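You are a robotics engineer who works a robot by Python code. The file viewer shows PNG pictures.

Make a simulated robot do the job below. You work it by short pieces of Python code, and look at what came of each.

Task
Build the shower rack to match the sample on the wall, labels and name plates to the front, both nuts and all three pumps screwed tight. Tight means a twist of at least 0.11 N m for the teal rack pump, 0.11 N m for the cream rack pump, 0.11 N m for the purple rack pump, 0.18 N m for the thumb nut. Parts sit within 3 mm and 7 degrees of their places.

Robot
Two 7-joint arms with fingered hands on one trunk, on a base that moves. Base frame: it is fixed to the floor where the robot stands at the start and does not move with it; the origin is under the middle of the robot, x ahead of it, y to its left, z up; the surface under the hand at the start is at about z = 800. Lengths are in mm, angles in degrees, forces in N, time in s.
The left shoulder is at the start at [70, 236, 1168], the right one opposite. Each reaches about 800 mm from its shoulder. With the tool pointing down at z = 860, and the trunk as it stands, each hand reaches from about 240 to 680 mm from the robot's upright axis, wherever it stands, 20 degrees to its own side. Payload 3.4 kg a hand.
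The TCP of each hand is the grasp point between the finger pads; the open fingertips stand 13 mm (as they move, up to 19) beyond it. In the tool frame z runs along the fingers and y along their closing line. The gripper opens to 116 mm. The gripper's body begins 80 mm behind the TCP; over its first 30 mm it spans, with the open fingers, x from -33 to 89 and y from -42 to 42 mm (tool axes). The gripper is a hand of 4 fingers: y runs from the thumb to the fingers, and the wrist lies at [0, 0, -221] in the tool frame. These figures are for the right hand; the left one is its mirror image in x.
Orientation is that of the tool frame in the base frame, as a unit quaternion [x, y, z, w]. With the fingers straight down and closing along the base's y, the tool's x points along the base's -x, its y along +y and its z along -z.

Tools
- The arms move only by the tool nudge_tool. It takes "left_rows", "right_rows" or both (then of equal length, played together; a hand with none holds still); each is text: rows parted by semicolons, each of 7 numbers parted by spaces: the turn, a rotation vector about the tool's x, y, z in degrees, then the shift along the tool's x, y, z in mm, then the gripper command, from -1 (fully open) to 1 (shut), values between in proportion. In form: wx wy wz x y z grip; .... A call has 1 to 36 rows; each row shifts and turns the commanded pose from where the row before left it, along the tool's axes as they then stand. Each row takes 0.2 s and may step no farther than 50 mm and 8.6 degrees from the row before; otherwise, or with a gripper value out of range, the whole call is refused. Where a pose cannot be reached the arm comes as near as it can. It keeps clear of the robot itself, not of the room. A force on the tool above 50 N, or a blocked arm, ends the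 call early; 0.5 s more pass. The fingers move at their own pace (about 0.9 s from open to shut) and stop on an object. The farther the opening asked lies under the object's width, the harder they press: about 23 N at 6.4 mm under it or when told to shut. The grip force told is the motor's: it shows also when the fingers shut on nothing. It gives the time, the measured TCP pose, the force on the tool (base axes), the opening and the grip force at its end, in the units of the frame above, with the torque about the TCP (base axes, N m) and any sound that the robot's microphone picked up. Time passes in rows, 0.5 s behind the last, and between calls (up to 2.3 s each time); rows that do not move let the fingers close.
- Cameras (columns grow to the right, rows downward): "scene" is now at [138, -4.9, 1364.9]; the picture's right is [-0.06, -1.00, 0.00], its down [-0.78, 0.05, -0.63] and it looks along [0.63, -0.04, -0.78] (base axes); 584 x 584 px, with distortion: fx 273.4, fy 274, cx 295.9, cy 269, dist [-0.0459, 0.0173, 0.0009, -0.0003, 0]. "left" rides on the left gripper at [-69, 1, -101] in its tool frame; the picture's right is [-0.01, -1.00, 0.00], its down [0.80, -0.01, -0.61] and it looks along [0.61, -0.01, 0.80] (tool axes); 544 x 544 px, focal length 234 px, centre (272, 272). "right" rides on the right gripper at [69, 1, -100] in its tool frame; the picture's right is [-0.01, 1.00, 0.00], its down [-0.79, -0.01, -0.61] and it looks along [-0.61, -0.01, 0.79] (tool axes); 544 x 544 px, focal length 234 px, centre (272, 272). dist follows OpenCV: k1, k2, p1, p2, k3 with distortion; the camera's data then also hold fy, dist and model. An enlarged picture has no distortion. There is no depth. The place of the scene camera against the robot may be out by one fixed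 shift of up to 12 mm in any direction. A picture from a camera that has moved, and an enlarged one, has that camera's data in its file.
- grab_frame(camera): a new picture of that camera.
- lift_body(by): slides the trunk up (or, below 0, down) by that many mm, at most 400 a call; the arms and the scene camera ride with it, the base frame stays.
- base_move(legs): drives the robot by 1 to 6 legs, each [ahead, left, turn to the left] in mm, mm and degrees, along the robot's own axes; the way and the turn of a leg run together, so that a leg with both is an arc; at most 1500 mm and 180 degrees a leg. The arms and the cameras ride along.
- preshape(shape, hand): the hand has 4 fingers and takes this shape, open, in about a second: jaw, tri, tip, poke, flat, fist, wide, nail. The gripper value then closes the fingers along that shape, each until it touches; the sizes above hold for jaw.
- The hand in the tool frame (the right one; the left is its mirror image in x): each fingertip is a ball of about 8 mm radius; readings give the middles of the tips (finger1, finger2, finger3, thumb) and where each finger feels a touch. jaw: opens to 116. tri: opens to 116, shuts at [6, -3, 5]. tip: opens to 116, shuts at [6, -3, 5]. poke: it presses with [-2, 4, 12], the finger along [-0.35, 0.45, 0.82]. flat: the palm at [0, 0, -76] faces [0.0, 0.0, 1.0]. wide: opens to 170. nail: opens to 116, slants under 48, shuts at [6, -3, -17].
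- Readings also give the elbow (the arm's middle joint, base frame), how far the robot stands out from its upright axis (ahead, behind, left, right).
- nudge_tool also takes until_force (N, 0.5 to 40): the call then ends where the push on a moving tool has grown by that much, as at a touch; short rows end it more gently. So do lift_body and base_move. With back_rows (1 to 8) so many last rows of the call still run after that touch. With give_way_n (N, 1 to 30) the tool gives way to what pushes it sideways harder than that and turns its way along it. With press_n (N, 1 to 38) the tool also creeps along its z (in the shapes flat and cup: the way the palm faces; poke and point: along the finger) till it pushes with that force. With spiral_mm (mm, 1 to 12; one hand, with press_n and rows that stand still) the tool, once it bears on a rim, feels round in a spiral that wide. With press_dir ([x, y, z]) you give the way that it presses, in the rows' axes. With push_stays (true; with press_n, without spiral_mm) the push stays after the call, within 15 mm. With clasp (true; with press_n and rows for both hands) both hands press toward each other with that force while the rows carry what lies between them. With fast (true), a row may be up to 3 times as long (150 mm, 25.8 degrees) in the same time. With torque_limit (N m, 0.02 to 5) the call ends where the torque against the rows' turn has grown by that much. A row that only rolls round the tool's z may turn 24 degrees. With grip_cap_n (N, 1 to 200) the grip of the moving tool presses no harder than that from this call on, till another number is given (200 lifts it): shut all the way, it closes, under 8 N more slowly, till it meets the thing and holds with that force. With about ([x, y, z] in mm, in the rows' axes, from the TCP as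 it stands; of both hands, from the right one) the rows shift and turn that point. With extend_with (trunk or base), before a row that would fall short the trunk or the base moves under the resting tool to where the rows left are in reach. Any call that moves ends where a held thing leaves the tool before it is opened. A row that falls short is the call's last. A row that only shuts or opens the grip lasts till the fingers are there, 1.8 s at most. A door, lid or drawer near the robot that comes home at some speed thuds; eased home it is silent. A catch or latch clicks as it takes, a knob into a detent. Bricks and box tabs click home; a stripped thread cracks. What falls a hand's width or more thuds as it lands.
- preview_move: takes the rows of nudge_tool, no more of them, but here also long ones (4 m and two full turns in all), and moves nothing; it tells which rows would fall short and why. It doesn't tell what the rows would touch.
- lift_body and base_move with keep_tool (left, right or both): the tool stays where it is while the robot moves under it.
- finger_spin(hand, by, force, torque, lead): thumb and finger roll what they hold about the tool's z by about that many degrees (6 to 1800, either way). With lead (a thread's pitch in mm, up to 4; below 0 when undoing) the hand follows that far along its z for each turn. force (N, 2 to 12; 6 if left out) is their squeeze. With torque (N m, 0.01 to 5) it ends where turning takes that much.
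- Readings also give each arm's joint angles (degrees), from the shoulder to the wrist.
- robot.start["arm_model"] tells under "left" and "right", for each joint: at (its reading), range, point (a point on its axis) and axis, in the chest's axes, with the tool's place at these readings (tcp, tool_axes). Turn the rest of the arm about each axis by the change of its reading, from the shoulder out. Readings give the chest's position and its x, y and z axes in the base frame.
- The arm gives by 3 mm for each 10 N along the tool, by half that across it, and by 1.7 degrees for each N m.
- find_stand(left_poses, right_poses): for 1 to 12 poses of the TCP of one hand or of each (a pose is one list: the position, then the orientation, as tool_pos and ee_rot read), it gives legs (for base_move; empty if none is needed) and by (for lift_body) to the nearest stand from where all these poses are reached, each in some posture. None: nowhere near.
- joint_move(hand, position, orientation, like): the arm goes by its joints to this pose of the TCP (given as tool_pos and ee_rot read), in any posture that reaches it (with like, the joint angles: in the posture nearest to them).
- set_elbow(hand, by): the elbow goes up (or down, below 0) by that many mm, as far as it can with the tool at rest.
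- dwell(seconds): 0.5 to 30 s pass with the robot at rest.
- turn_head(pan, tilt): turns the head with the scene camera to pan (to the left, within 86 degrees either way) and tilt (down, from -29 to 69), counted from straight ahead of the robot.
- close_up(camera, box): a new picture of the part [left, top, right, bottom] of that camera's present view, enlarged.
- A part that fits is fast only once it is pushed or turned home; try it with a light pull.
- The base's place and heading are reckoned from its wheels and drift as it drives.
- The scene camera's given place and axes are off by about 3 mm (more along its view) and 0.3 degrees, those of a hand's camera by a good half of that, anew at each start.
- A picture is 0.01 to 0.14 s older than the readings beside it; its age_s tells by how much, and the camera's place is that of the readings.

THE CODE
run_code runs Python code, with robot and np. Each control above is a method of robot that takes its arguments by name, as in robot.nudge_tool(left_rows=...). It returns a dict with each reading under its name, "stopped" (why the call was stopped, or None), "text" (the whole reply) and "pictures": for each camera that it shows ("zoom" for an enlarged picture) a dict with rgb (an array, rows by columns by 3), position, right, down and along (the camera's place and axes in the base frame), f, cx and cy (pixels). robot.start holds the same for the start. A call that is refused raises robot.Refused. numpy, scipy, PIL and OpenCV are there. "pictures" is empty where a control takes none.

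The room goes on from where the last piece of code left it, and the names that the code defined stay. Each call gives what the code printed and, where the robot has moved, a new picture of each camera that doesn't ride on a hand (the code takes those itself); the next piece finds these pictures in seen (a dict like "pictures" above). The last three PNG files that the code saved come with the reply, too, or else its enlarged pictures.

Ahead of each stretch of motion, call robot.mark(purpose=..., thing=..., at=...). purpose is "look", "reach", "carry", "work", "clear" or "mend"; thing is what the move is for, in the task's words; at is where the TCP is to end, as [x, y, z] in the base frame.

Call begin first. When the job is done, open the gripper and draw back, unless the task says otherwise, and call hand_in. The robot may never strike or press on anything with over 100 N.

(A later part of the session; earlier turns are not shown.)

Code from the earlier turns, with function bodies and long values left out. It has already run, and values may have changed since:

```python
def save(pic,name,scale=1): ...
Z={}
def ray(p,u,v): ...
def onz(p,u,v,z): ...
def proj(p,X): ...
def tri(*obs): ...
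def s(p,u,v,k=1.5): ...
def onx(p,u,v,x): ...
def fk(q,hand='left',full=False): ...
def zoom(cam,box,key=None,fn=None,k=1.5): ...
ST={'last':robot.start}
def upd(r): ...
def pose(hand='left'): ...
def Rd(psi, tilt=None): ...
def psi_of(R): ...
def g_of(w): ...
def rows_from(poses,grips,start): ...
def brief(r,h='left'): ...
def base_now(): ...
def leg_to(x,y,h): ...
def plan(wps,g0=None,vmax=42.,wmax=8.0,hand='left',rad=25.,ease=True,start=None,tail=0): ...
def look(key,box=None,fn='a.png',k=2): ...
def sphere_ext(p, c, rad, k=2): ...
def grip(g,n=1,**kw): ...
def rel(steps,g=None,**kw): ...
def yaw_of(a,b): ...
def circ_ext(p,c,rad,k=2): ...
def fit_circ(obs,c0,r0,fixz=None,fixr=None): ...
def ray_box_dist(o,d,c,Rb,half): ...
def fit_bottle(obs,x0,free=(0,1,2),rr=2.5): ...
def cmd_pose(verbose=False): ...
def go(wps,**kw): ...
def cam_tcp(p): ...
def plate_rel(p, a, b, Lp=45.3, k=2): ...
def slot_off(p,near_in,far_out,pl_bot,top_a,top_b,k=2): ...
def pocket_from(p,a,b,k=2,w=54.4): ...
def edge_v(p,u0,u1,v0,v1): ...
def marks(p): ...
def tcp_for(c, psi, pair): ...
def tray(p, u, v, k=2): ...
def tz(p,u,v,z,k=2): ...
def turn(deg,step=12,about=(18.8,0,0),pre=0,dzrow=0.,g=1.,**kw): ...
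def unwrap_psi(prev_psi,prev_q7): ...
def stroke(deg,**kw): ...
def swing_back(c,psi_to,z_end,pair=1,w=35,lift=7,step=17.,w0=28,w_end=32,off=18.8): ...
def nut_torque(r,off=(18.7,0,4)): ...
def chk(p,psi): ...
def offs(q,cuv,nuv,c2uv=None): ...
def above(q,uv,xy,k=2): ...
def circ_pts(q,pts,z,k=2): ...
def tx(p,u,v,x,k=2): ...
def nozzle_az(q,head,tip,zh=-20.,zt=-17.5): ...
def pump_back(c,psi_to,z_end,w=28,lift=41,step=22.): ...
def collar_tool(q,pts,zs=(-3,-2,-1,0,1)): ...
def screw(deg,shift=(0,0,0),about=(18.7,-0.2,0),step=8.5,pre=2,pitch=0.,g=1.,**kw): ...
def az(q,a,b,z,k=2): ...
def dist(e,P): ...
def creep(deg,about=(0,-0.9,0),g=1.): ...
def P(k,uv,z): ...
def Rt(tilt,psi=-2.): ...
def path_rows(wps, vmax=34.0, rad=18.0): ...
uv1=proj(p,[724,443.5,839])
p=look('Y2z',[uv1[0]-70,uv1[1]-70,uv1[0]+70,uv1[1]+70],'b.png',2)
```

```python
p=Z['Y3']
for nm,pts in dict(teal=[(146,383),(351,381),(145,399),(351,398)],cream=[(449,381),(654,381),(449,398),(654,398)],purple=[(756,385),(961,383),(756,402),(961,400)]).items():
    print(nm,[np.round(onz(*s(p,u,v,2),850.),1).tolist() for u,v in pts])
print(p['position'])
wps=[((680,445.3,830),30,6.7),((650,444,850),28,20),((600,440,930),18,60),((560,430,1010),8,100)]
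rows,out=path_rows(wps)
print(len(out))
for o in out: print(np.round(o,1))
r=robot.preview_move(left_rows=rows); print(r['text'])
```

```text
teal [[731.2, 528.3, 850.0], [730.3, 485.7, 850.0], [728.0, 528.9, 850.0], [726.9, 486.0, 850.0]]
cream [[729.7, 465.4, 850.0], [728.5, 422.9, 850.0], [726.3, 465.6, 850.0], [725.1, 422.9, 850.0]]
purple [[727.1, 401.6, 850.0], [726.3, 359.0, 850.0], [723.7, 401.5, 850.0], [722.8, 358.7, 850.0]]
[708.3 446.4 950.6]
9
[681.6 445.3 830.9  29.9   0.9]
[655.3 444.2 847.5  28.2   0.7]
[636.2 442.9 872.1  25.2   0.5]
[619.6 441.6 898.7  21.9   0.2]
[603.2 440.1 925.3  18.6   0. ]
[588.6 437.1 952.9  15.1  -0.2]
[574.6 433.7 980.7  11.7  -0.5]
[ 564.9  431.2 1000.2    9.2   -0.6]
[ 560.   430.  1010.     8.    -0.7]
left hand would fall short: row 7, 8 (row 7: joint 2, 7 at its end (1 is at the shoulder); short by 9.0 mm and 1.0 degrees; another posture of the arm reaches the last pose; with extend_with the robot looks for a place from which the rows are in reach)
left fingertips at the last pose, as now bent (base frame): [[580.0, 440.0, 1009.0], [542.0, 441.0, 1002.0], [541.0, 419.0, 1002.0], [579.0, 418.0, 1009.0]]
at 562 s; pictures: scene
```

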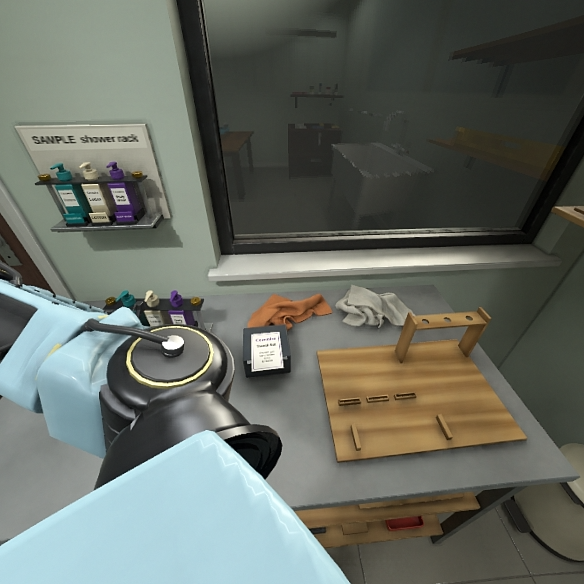

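```python
sc=seen['scene']
print(sc['position'])
for nm,X in dict(rackL=(727,560,812),rackR=(727,330,812),top=(765,445,1000)).items(): print(nm,np.round(proj(sc,np.array(X,float)),0))
for end,t in (((600,600,930),24),((570,600,920),20),((560,640,930),22),((540,560,900),15),((600,660,950),28)):
    wps=[((676,445.3,830),30,6.7),((645,460,845),29,20),(end,t,110)]
    rows,out=path_rows(wps)
    r=robot.preview_move(left_rows=rows)
    R=Rt(t);P=np.array(end,float)
    pts=[P+R.apply(v) for v in ([0,-66,5],[-69,0,-101],[0,-50,-150],[0,-60,-221],[0,-60,-260])]
    print(end,t,len(out),r['text'].split('\n')[0][:200],[np.round(proj(sc,x),0).tolist() for x in pts])
```

```text
[ 195.4   62.2 1457. ]
rackL [121. 343.]
rackR [198. 342.]
top [144. 285.]
(600, 600, 930) 24 9 every row is in reach [[88.0, 356.0], [37.0, 311.0], [24.0, 337.0], [-9.0, 325.0], [-35.0, 316.0]]
(570, 600, 920) 20 9 every row is in reach [[82.0, 370.0], [32.0, 323.0], [17.0, 348.0], [-16.0, 334.0], [-42.0, 325.0]]
(560, 640, 930) 22 10 every row is in reach [[59.0, 371.0], [4.0, 325.0], [-17.0, 353.0], [-59.0, 341.0], [-94.0, 333.0]]
(540, 560, 900) 15 8 every row is in reach [[96.0, 387.0], [51.0, 337.0], [38.0, 361.0], [11.0, 345.0], [-12.0, 334.0]]
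(600, 660, 950) 28 10 every row is in reach [[58.0, 351.0], [-2.0, 308.0], [-21.0, 337.0], [-65.0, 327.0], [-103.0, 321.0]]
at 562 s; pictures: scene
```

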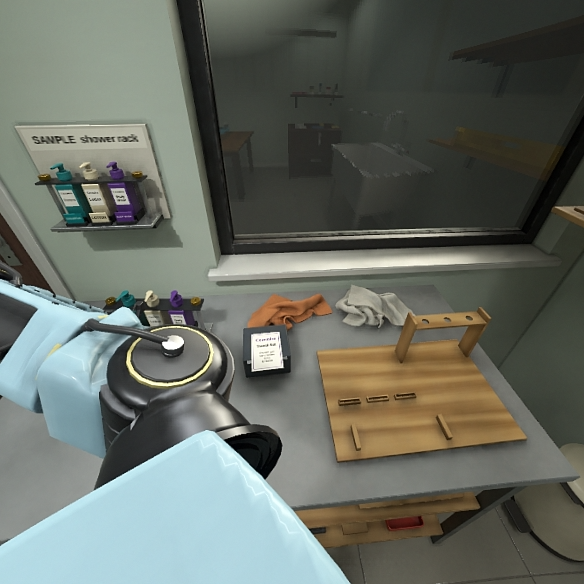

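```python
print([k for k in Z.keys()])
p=robot.start['pictures']['scene']
from PIL import Image, ImageDraw
im=Image.fromarray(np.asarray(p['rgb']).astype('uint8')).resize((1168,1168))
d=ImageDraw.Draw(im)
for X in ((570,600,800),(570,680,800),(600,600,930),(765,445,800)):
    u,v=proj(p,np.array(X,float))[:2]; d.ellipse([2*u-5,2*v-5,2*u+5,2*v+5],outline='red',width=2); print(X,u,v)
im.save('a.png')
```

```text
['board0', 'board1', 'pumps0', 'base0', 'L0', 'R0', 'base1', 'R0a', 'R0b', 'R0c', 'R0d', 'R0e', 'sample', 'L1', 'R1', 'L1a', 'L1b', 'R1a', 'L2', 'L2a', 'L3', 'K2', 'K2a', 'K2b', 'S3a', 'K3', 'K3a', 'K3z', 'K4', 'K5', 'C1', 'C1a', 'S4a', 'C1t', 'C1c', 'C2', 'C3', 'C4', 'C4a', 'C5', 'C6', 'C7', 'T1', 'T1a', 'T2', 'T3', 'T3a', 'T3z', 'T4', 'T5', 'T6', 'B1', 'B2', 'B3', 'B4', 'B5f', 'B5', 'B6', 'B7', 'B8', 'B9', 'P1', 'P1f', 'P2', 'P3f', 'P3', 'P4', 'P5', 'R2', 'P6', 'P6a', 'S5a', 'U1', 'U1f', 'U2', 'U3', 'U4f', 'U4', 'U5', 'U6', 'U7', 'V1', 'V2', 'V3', 'V4', 'V5', 'V6', 'V7', 'V8', 'V9', 'W1', 'W1f', 'W1n', 'W1r', 'W2n', 'W2r', 'W3n', 'W3r', 'W4n', 'W4r', 'W5n', 'W5r', 'W6', 'W6a', 'N1', 'N1a', 'N2', 'N3', 'N4', 'N5', 'N6', 'N7', 'N8', 'N9', 'N10', 'N10f', 'N10s', 'N11', 'N12', 'N13', 'N14', 'S14', 'N15', 'N16', 'N17', 'N18', 'N19', 'N20', 'S15', 'N21', 'S16', 'N22', 'S17', 'N23', 'S18', 'N24', 'N25', 'S19', 'N26', 'S20', 'N27', 'n2', 'pumpsE', 'M1', 'M2', 'M3', 'M4', 'M5', 'M6', 'M7', 'M8', 'M9', 'M10', 'S21', 'M11', 'S22', 'M12', 'S23', 'M13', 'M14', 'M15', 'pE1', 'pF', 'Q1', 'Q2', 'Q3', 'Q4', 'Q5', 'Q5b', 'Q5s', 'rackG', 'Q6', 'Q6s', 'Q7', 'Q7z', 'Q7s', 'Q7b', 'Q8', 'Q8s', 'Q9', 'Q9s', 'Q10', 'Q10s', 'Q11', 'Q11s', 'Q12', 'Q13', 'Q13s', 'Q14', 'Q14f', 'Q15', 'pH', 'rackH', 'R3', 'R4', 'R7z', 'R7b', 'R7s', 'R8', 'R8s', 'R9', 'R9s', 'R10', 'R10s', 'R11', 'R11s', 'R12',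 'R13f', 'R13', 'tmp', 'R14', 'R15', 'R16', 'X2', 'X3', 'X5', 'X7z', 'X7b', 'X7s', 'NP1', 'NP2', 'NP3', 'X8', 'X9', 'X9s', 'X11', 'X11s', 'X12', 'X13', 'X13n', 'X14', 'Y1', 'Y1z', 'Y2', 'Y2z', 'Y2b', 'Y3', 'Y3z']
(570, 600, 800) 51.713613085682624 287.5332578597808
(570, 680, 800) 20.351496026858683 289.07045858956496
(600, 600, 930) 18.624064021556762 243.88577102188614
(765, 445, 800) 134.97818316083334 232.1574984226408
at 562 s; pictures: a.png
```

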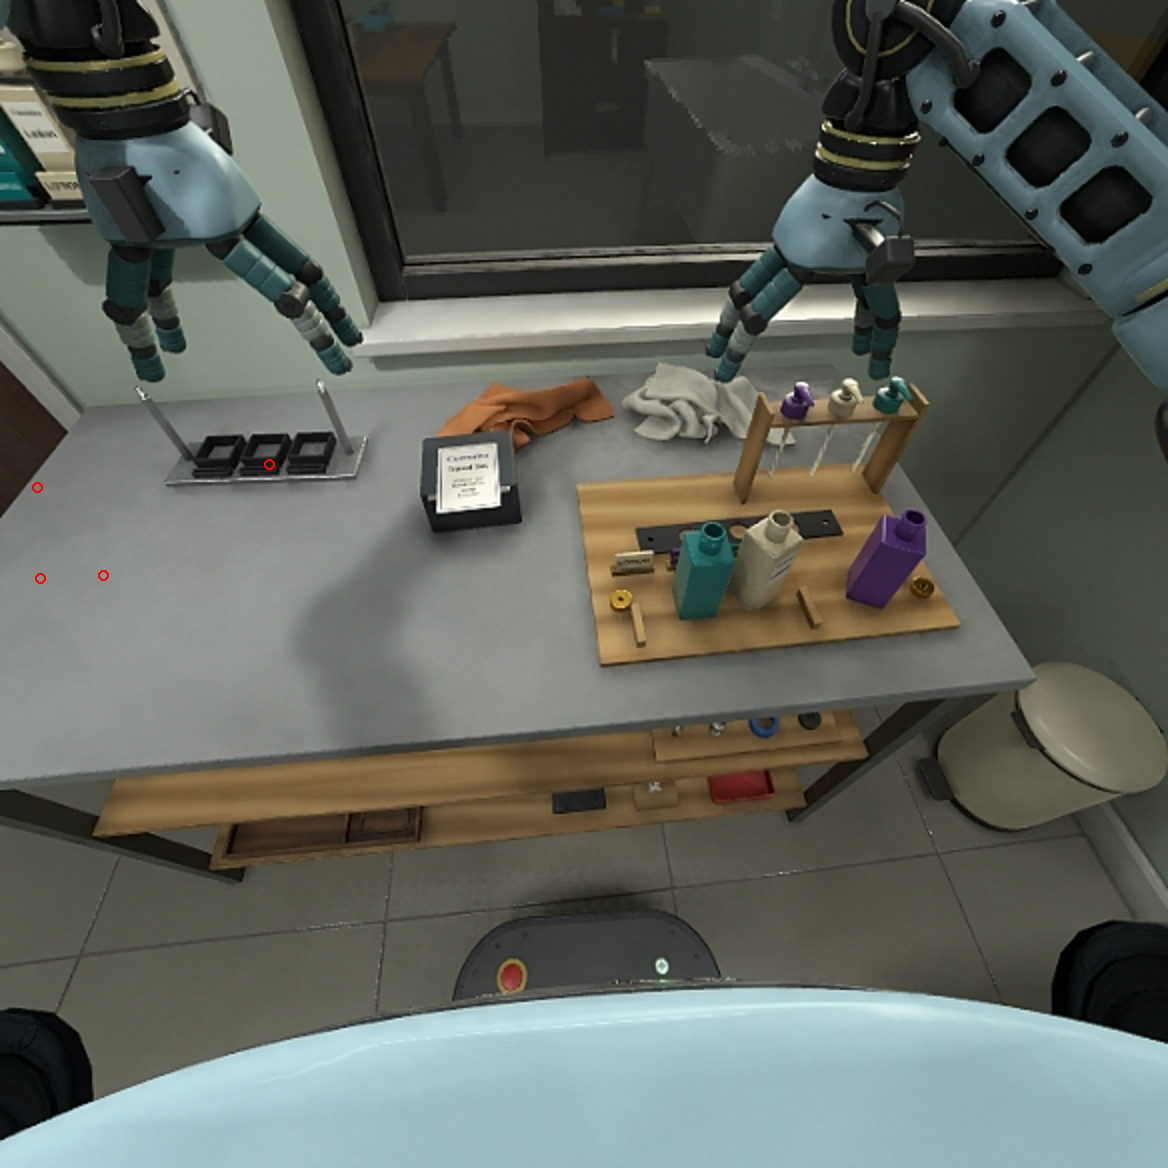

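```python
end=(570,590,930)
wps=[((672,445.3,830.5),30,6.7),((640,462,848),29,25),(end,20,116)]
rows,out=path_rows(wps,vmax=30.)
for o in out: print(np.round(o,1))
print(robot.preview_move(left_rows=rows)['text'].split('\n')[0])
robot.mark(purpose='clear',thing='shower rack',at=list(end))
r=upd(robot.nudge_tool(left_rows=rows)); ST['g']=float(np.clip(out[-1][4],-1,1)); ST['tilt']=20.
brief(r)
zoom('scene',[95,255,225,385],'F1','a.png',2)
zoom('scene',[30,130,160,260],'F1s','b.png',2)
```

```text
[683.9 445.5 830.1  30.    0.9]
[659.2 452.  837.5  29.6   0.8]
[639.7 465.7 849.9  28.7   0.5]
[627.1 485.6 863.1  27.3   0.3]
[615.8 506.2 876.3  25.9   0. ]
[604.5 526.9 889.6  24.4  -0.2]
[593.2 547.6 902.8  23.   -0.5]
[581.9 568.3 916.1  21.5  -0.7]
[574.  582.8 925.4  20.5  -0.9]
[570. 590. 930.  20.  -1.]
every row is in reach
t 564.6 stop: None | pos [569.3 587.6 929. ] psi -2.0 z [0.345, -0.014, -0.939] F [-0.3, 0.2, 0.0] M [-0.04, 0.01, 0.01] w 114.9 gf 0.0 q [54.9, 147.3, -137.8, 82.0, 1.4, 33.0, -164.9]
   > left joints allow a turn about the tool's z of: [0.0, -360.0]
at 565 s; pictures: scene, a.png, b.png
```

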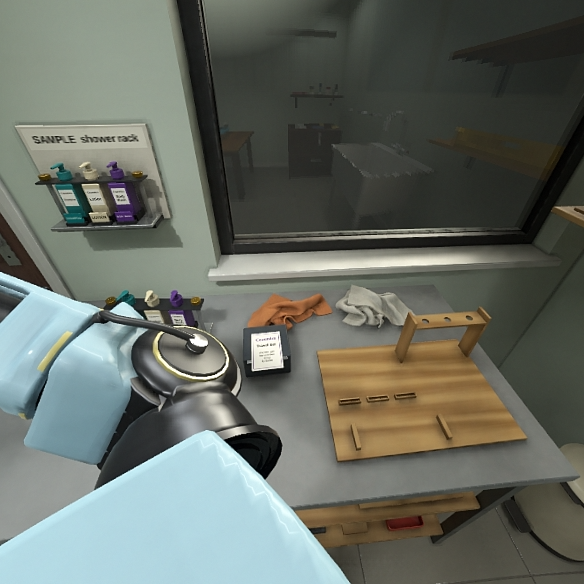

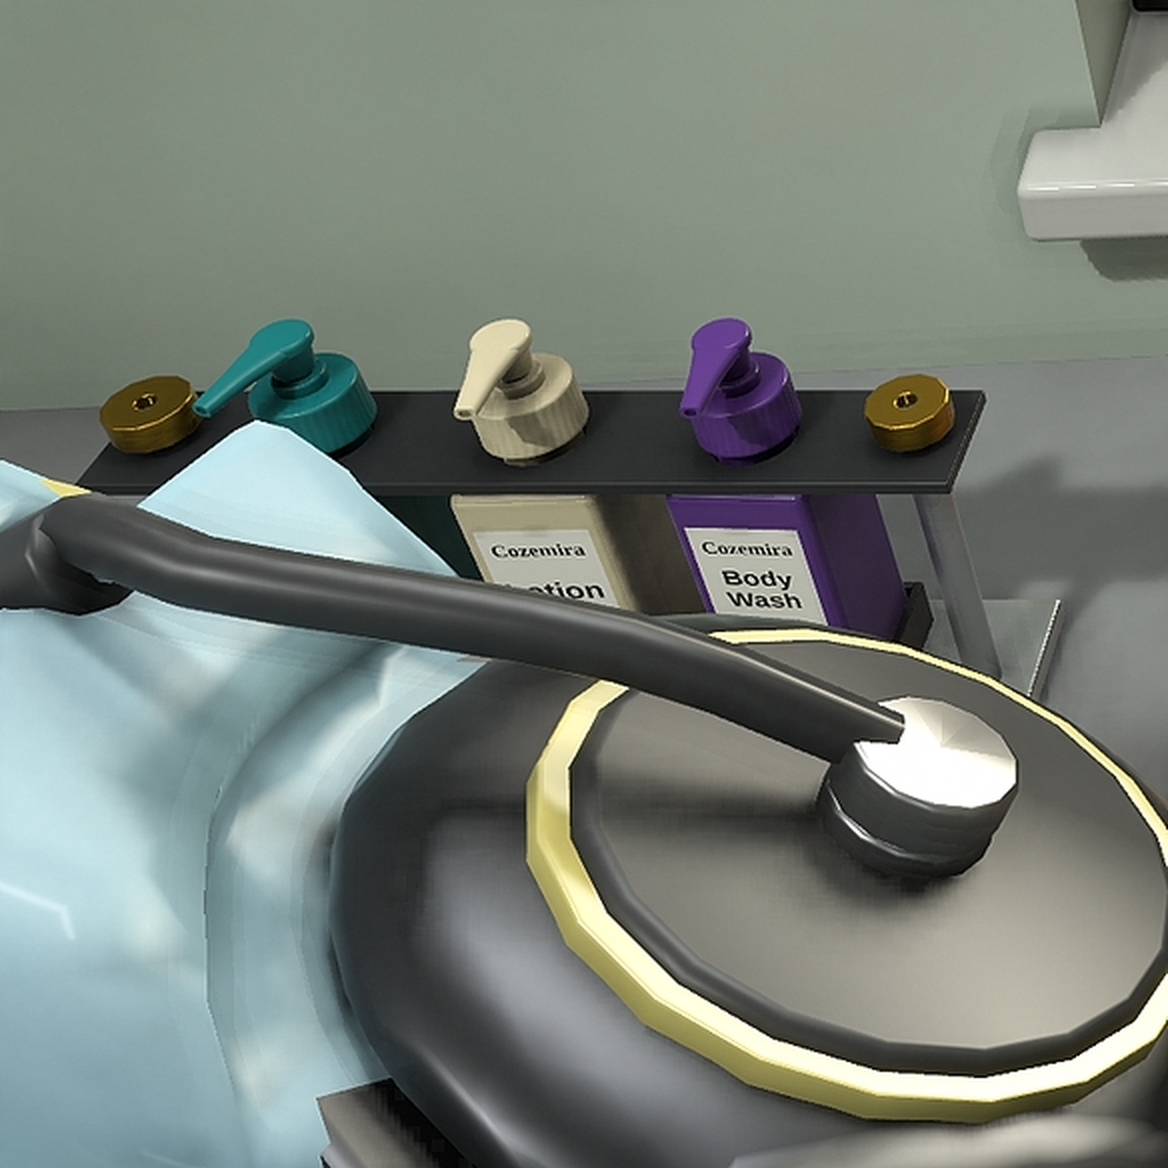

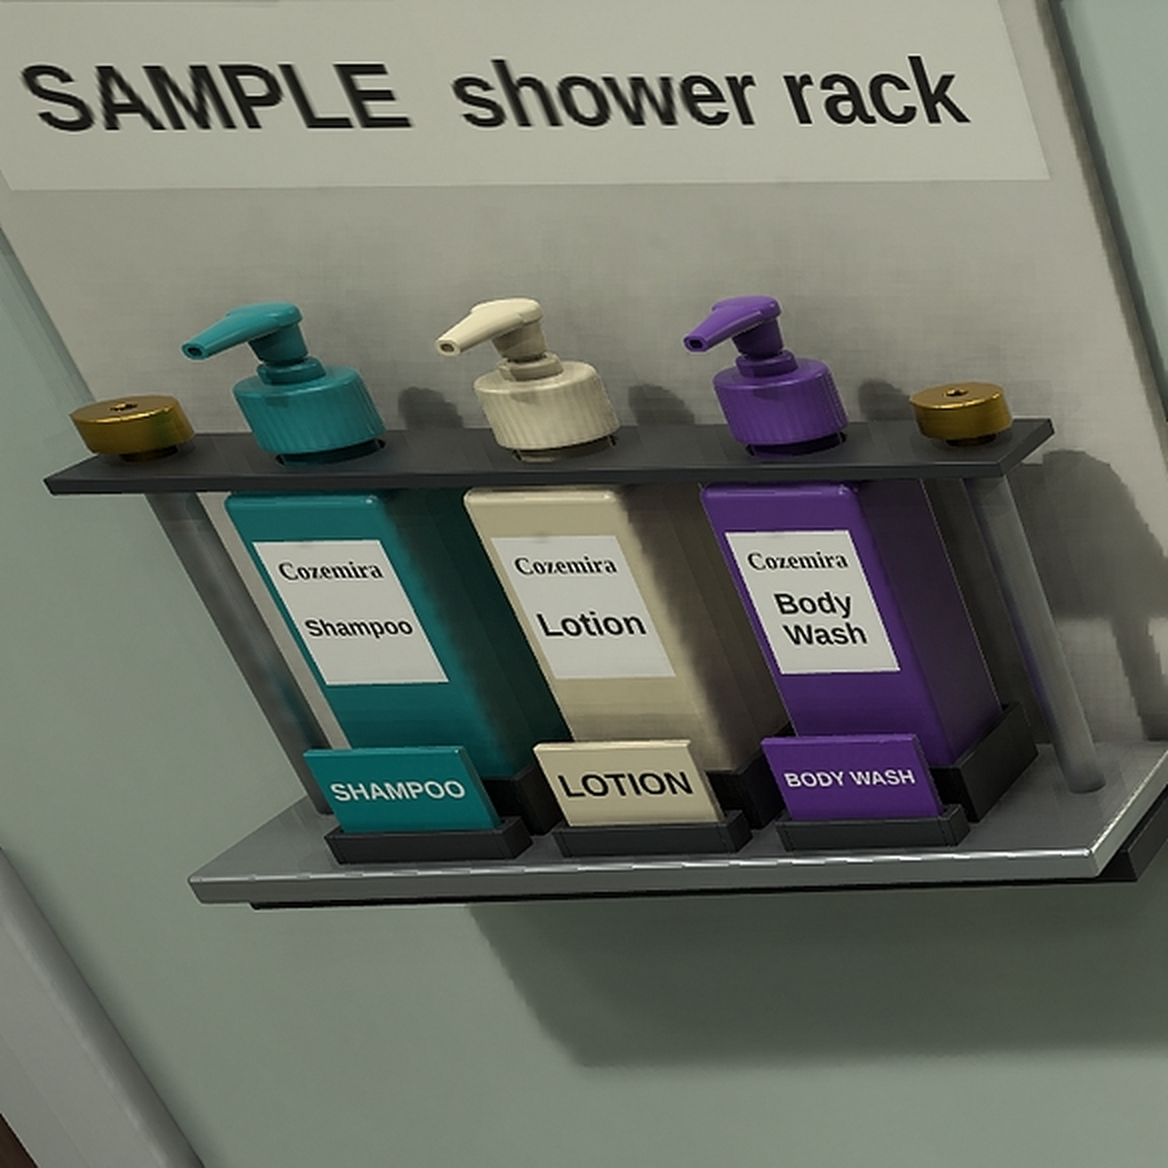

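```python
p=look('F2',None,'a.png')
print(p['position'])
for X in ((727,444,850),(727,444,828),(729,507,850),(725,380,850)): print(X,np.round(proj(p,np.array(X,float)),0))
```

```text
[ 599.7  590.2 1047.1]
(727, 444, 850) [493. -13.]
(727, 444, 828) [466.  13.]
(729, 507, 850) [395. -15.]
(725, 380, 850) [592. -12.]
at 565 s; pictures: a.png
```

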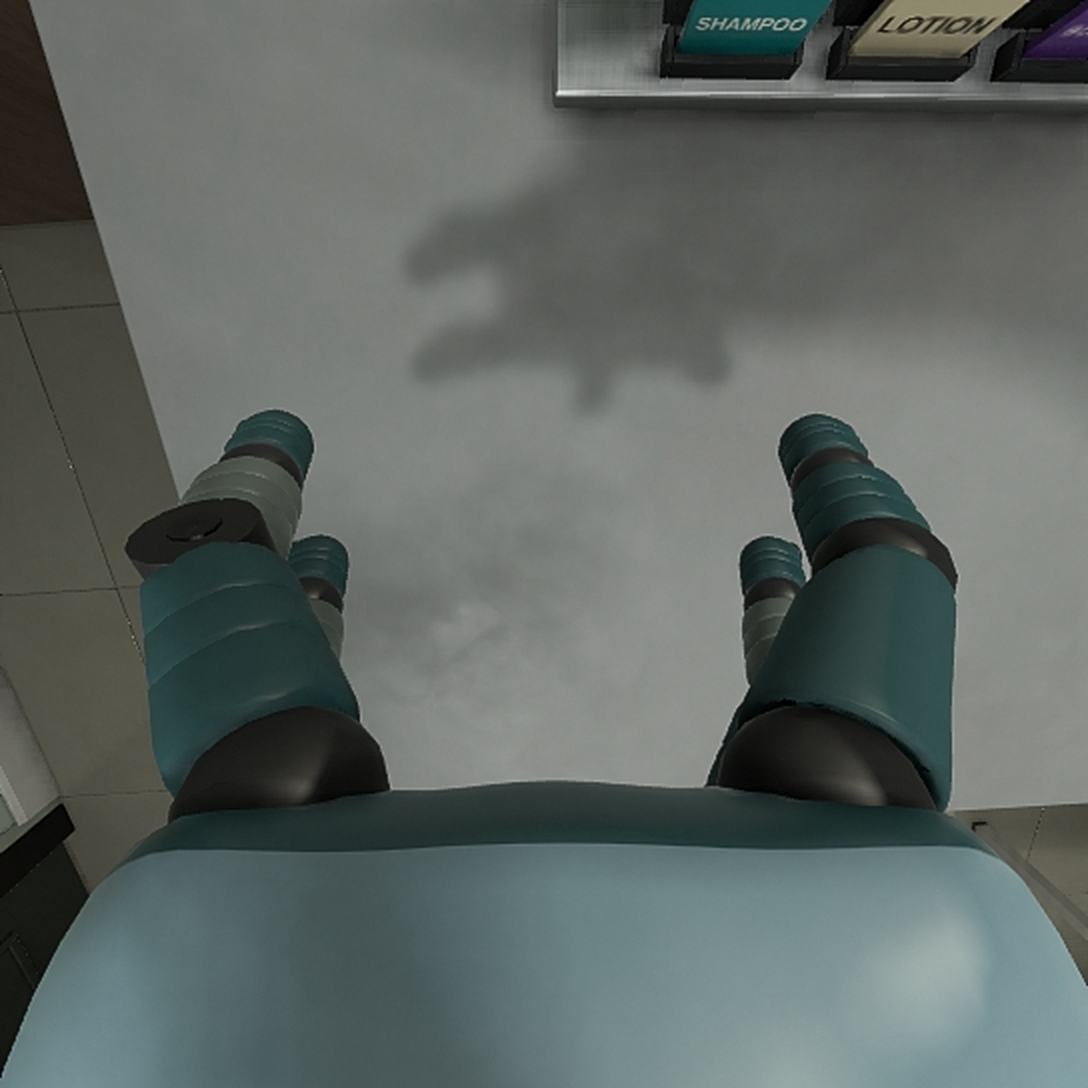

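```python
p=look('F2z',[324,0,544,220],None)
im=Image.fromarray(np.asarray(p['rgb']).astype('uint8')); print(im.size)
im.resize((im.size[0]*3,im.size[1]*3),Image.LANCZOS).crop((0,0,im.size[0]*3,480)).save('a.png')
p=look('F2y',[404,0,524,120],'b.png')
p=look('F2x',[320,0,440,120],'c.png')
```

```text
(544, 544)
at 565 s; pictures: a.png, b.png, c.png
```

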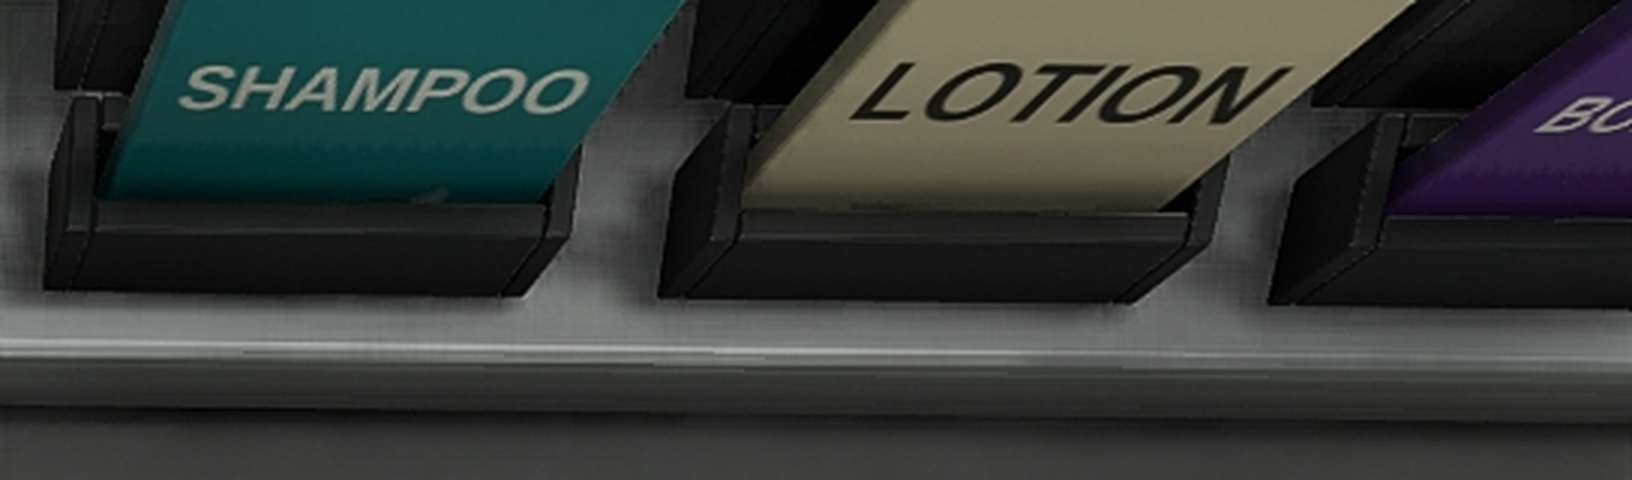

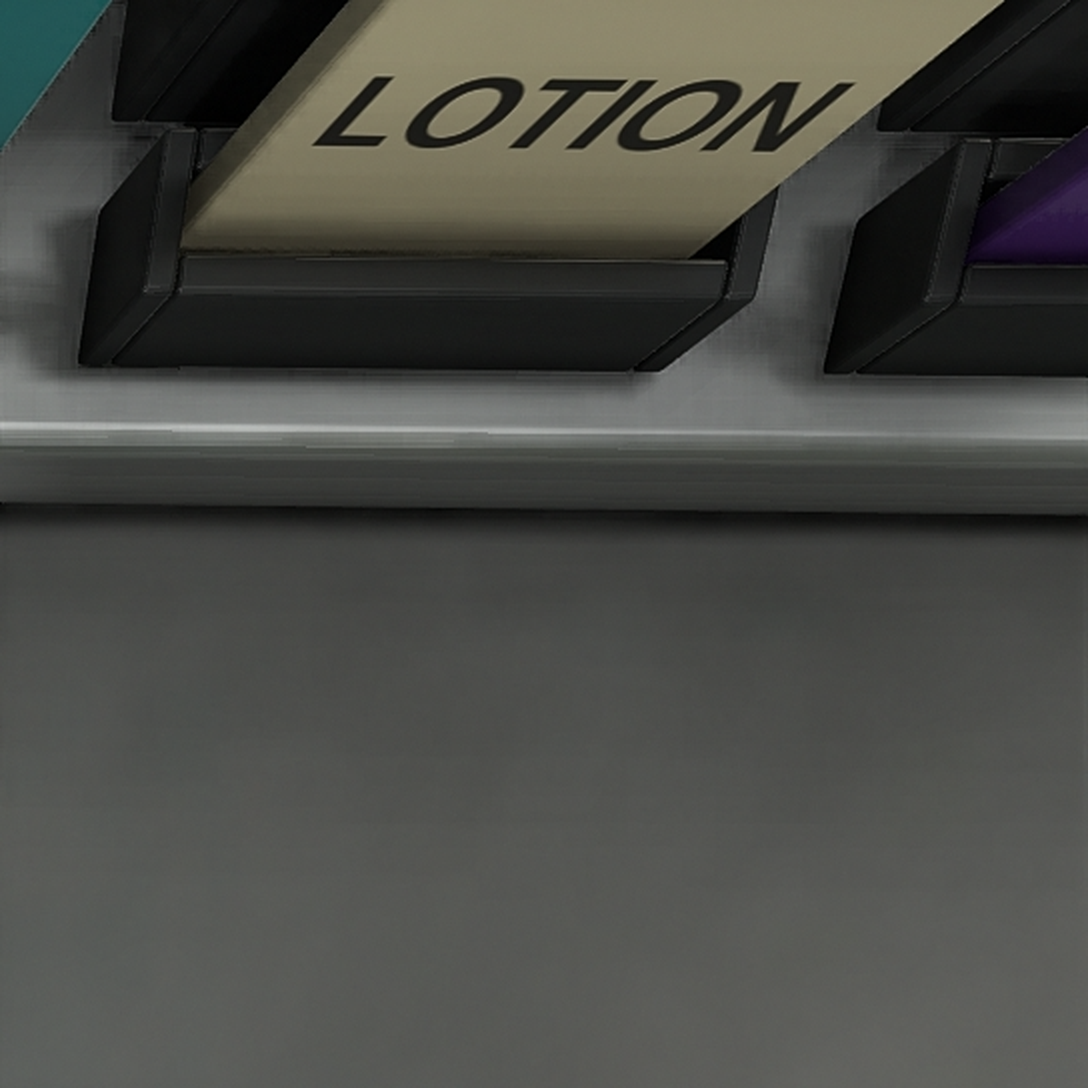

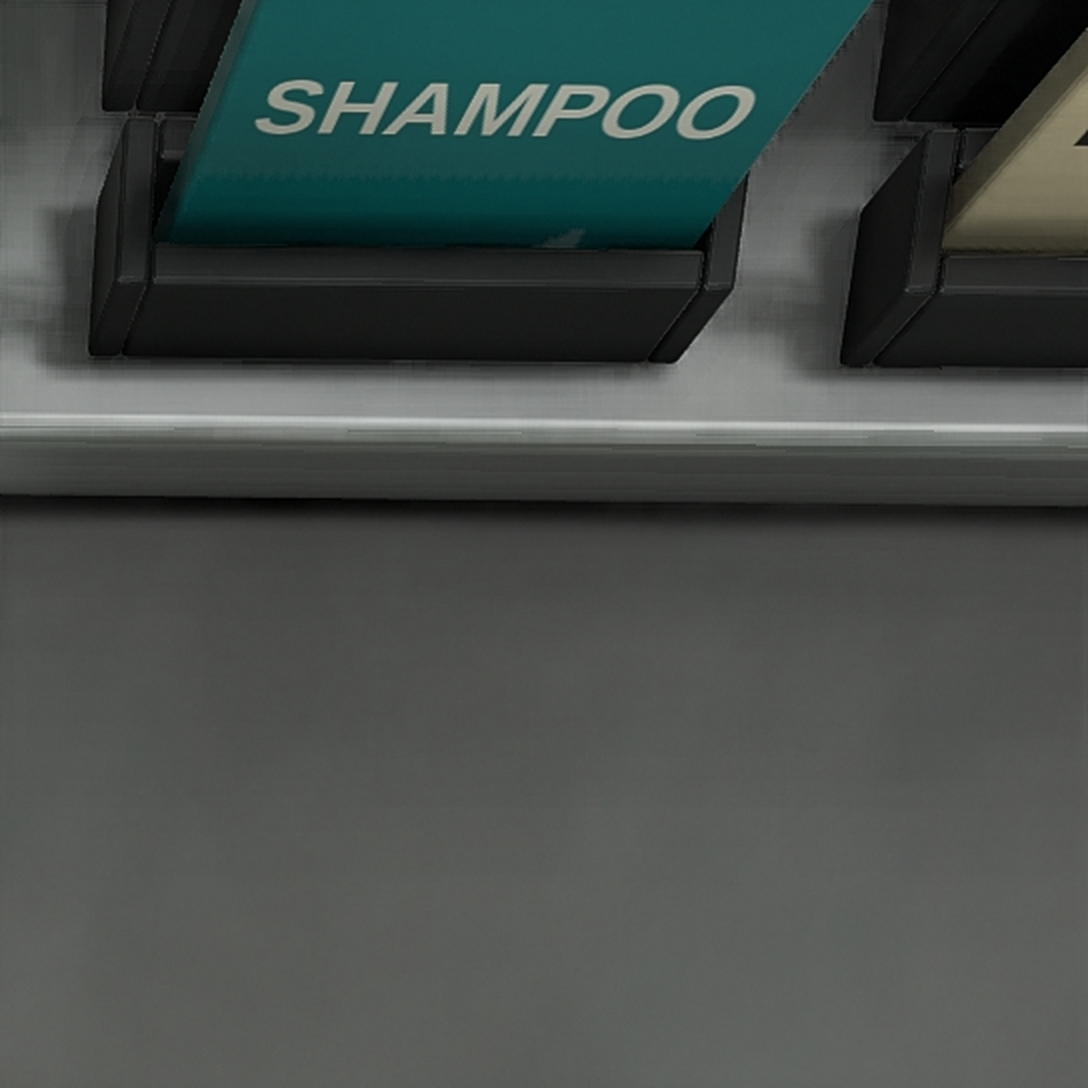

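```python
def ray(p,u,v,k=2):
    u/=k;v/=k
    d=np.array(p['along'])+np.array(p['right'])*(u-p['cx'])/p['f']+np.array(p['down'])*(v-p['cy'])/p['f']; return d/np.linalg.norm(d)
def lean(p,a,b,yaw=-1.7):
    n=np.cross(ray(p,*a),ray(p,*b)); ey=np.array([-np.sin(np.radians(yaw)),np.cos(np.radians(yaw)),0]); ex=np.array([ey[1],-ey[0],0])
    d=np.cross(n,ey); d*=np.sign(d[2]); return np.degrees(np.arctan2(d@ex,d[2]))
print('cream right',lean(Z['F2y'],(692,258),(1003,0)),'left',lean(Z['F2y'],(185,248),(388,0)))
print('teal right',lean(Z['F2x'],(695,247),(873,0)),'left',lean(Z['F2x'],(168,243),(257,0)))
print('slot ref (vertical edge)',lean(Z['F2y'],(662,371),(755,298)))
```

```text
cream right 0.5455346961545107 left 3.452098349163122
teal right 0.4385454706933655 left 2.6491171086625886
slot ref (vertical edge) 0.6631087979337398
at 565 s; pictures: none, as the robot has not moved
```

Request:
hand_in()

```text
Handed in.
```

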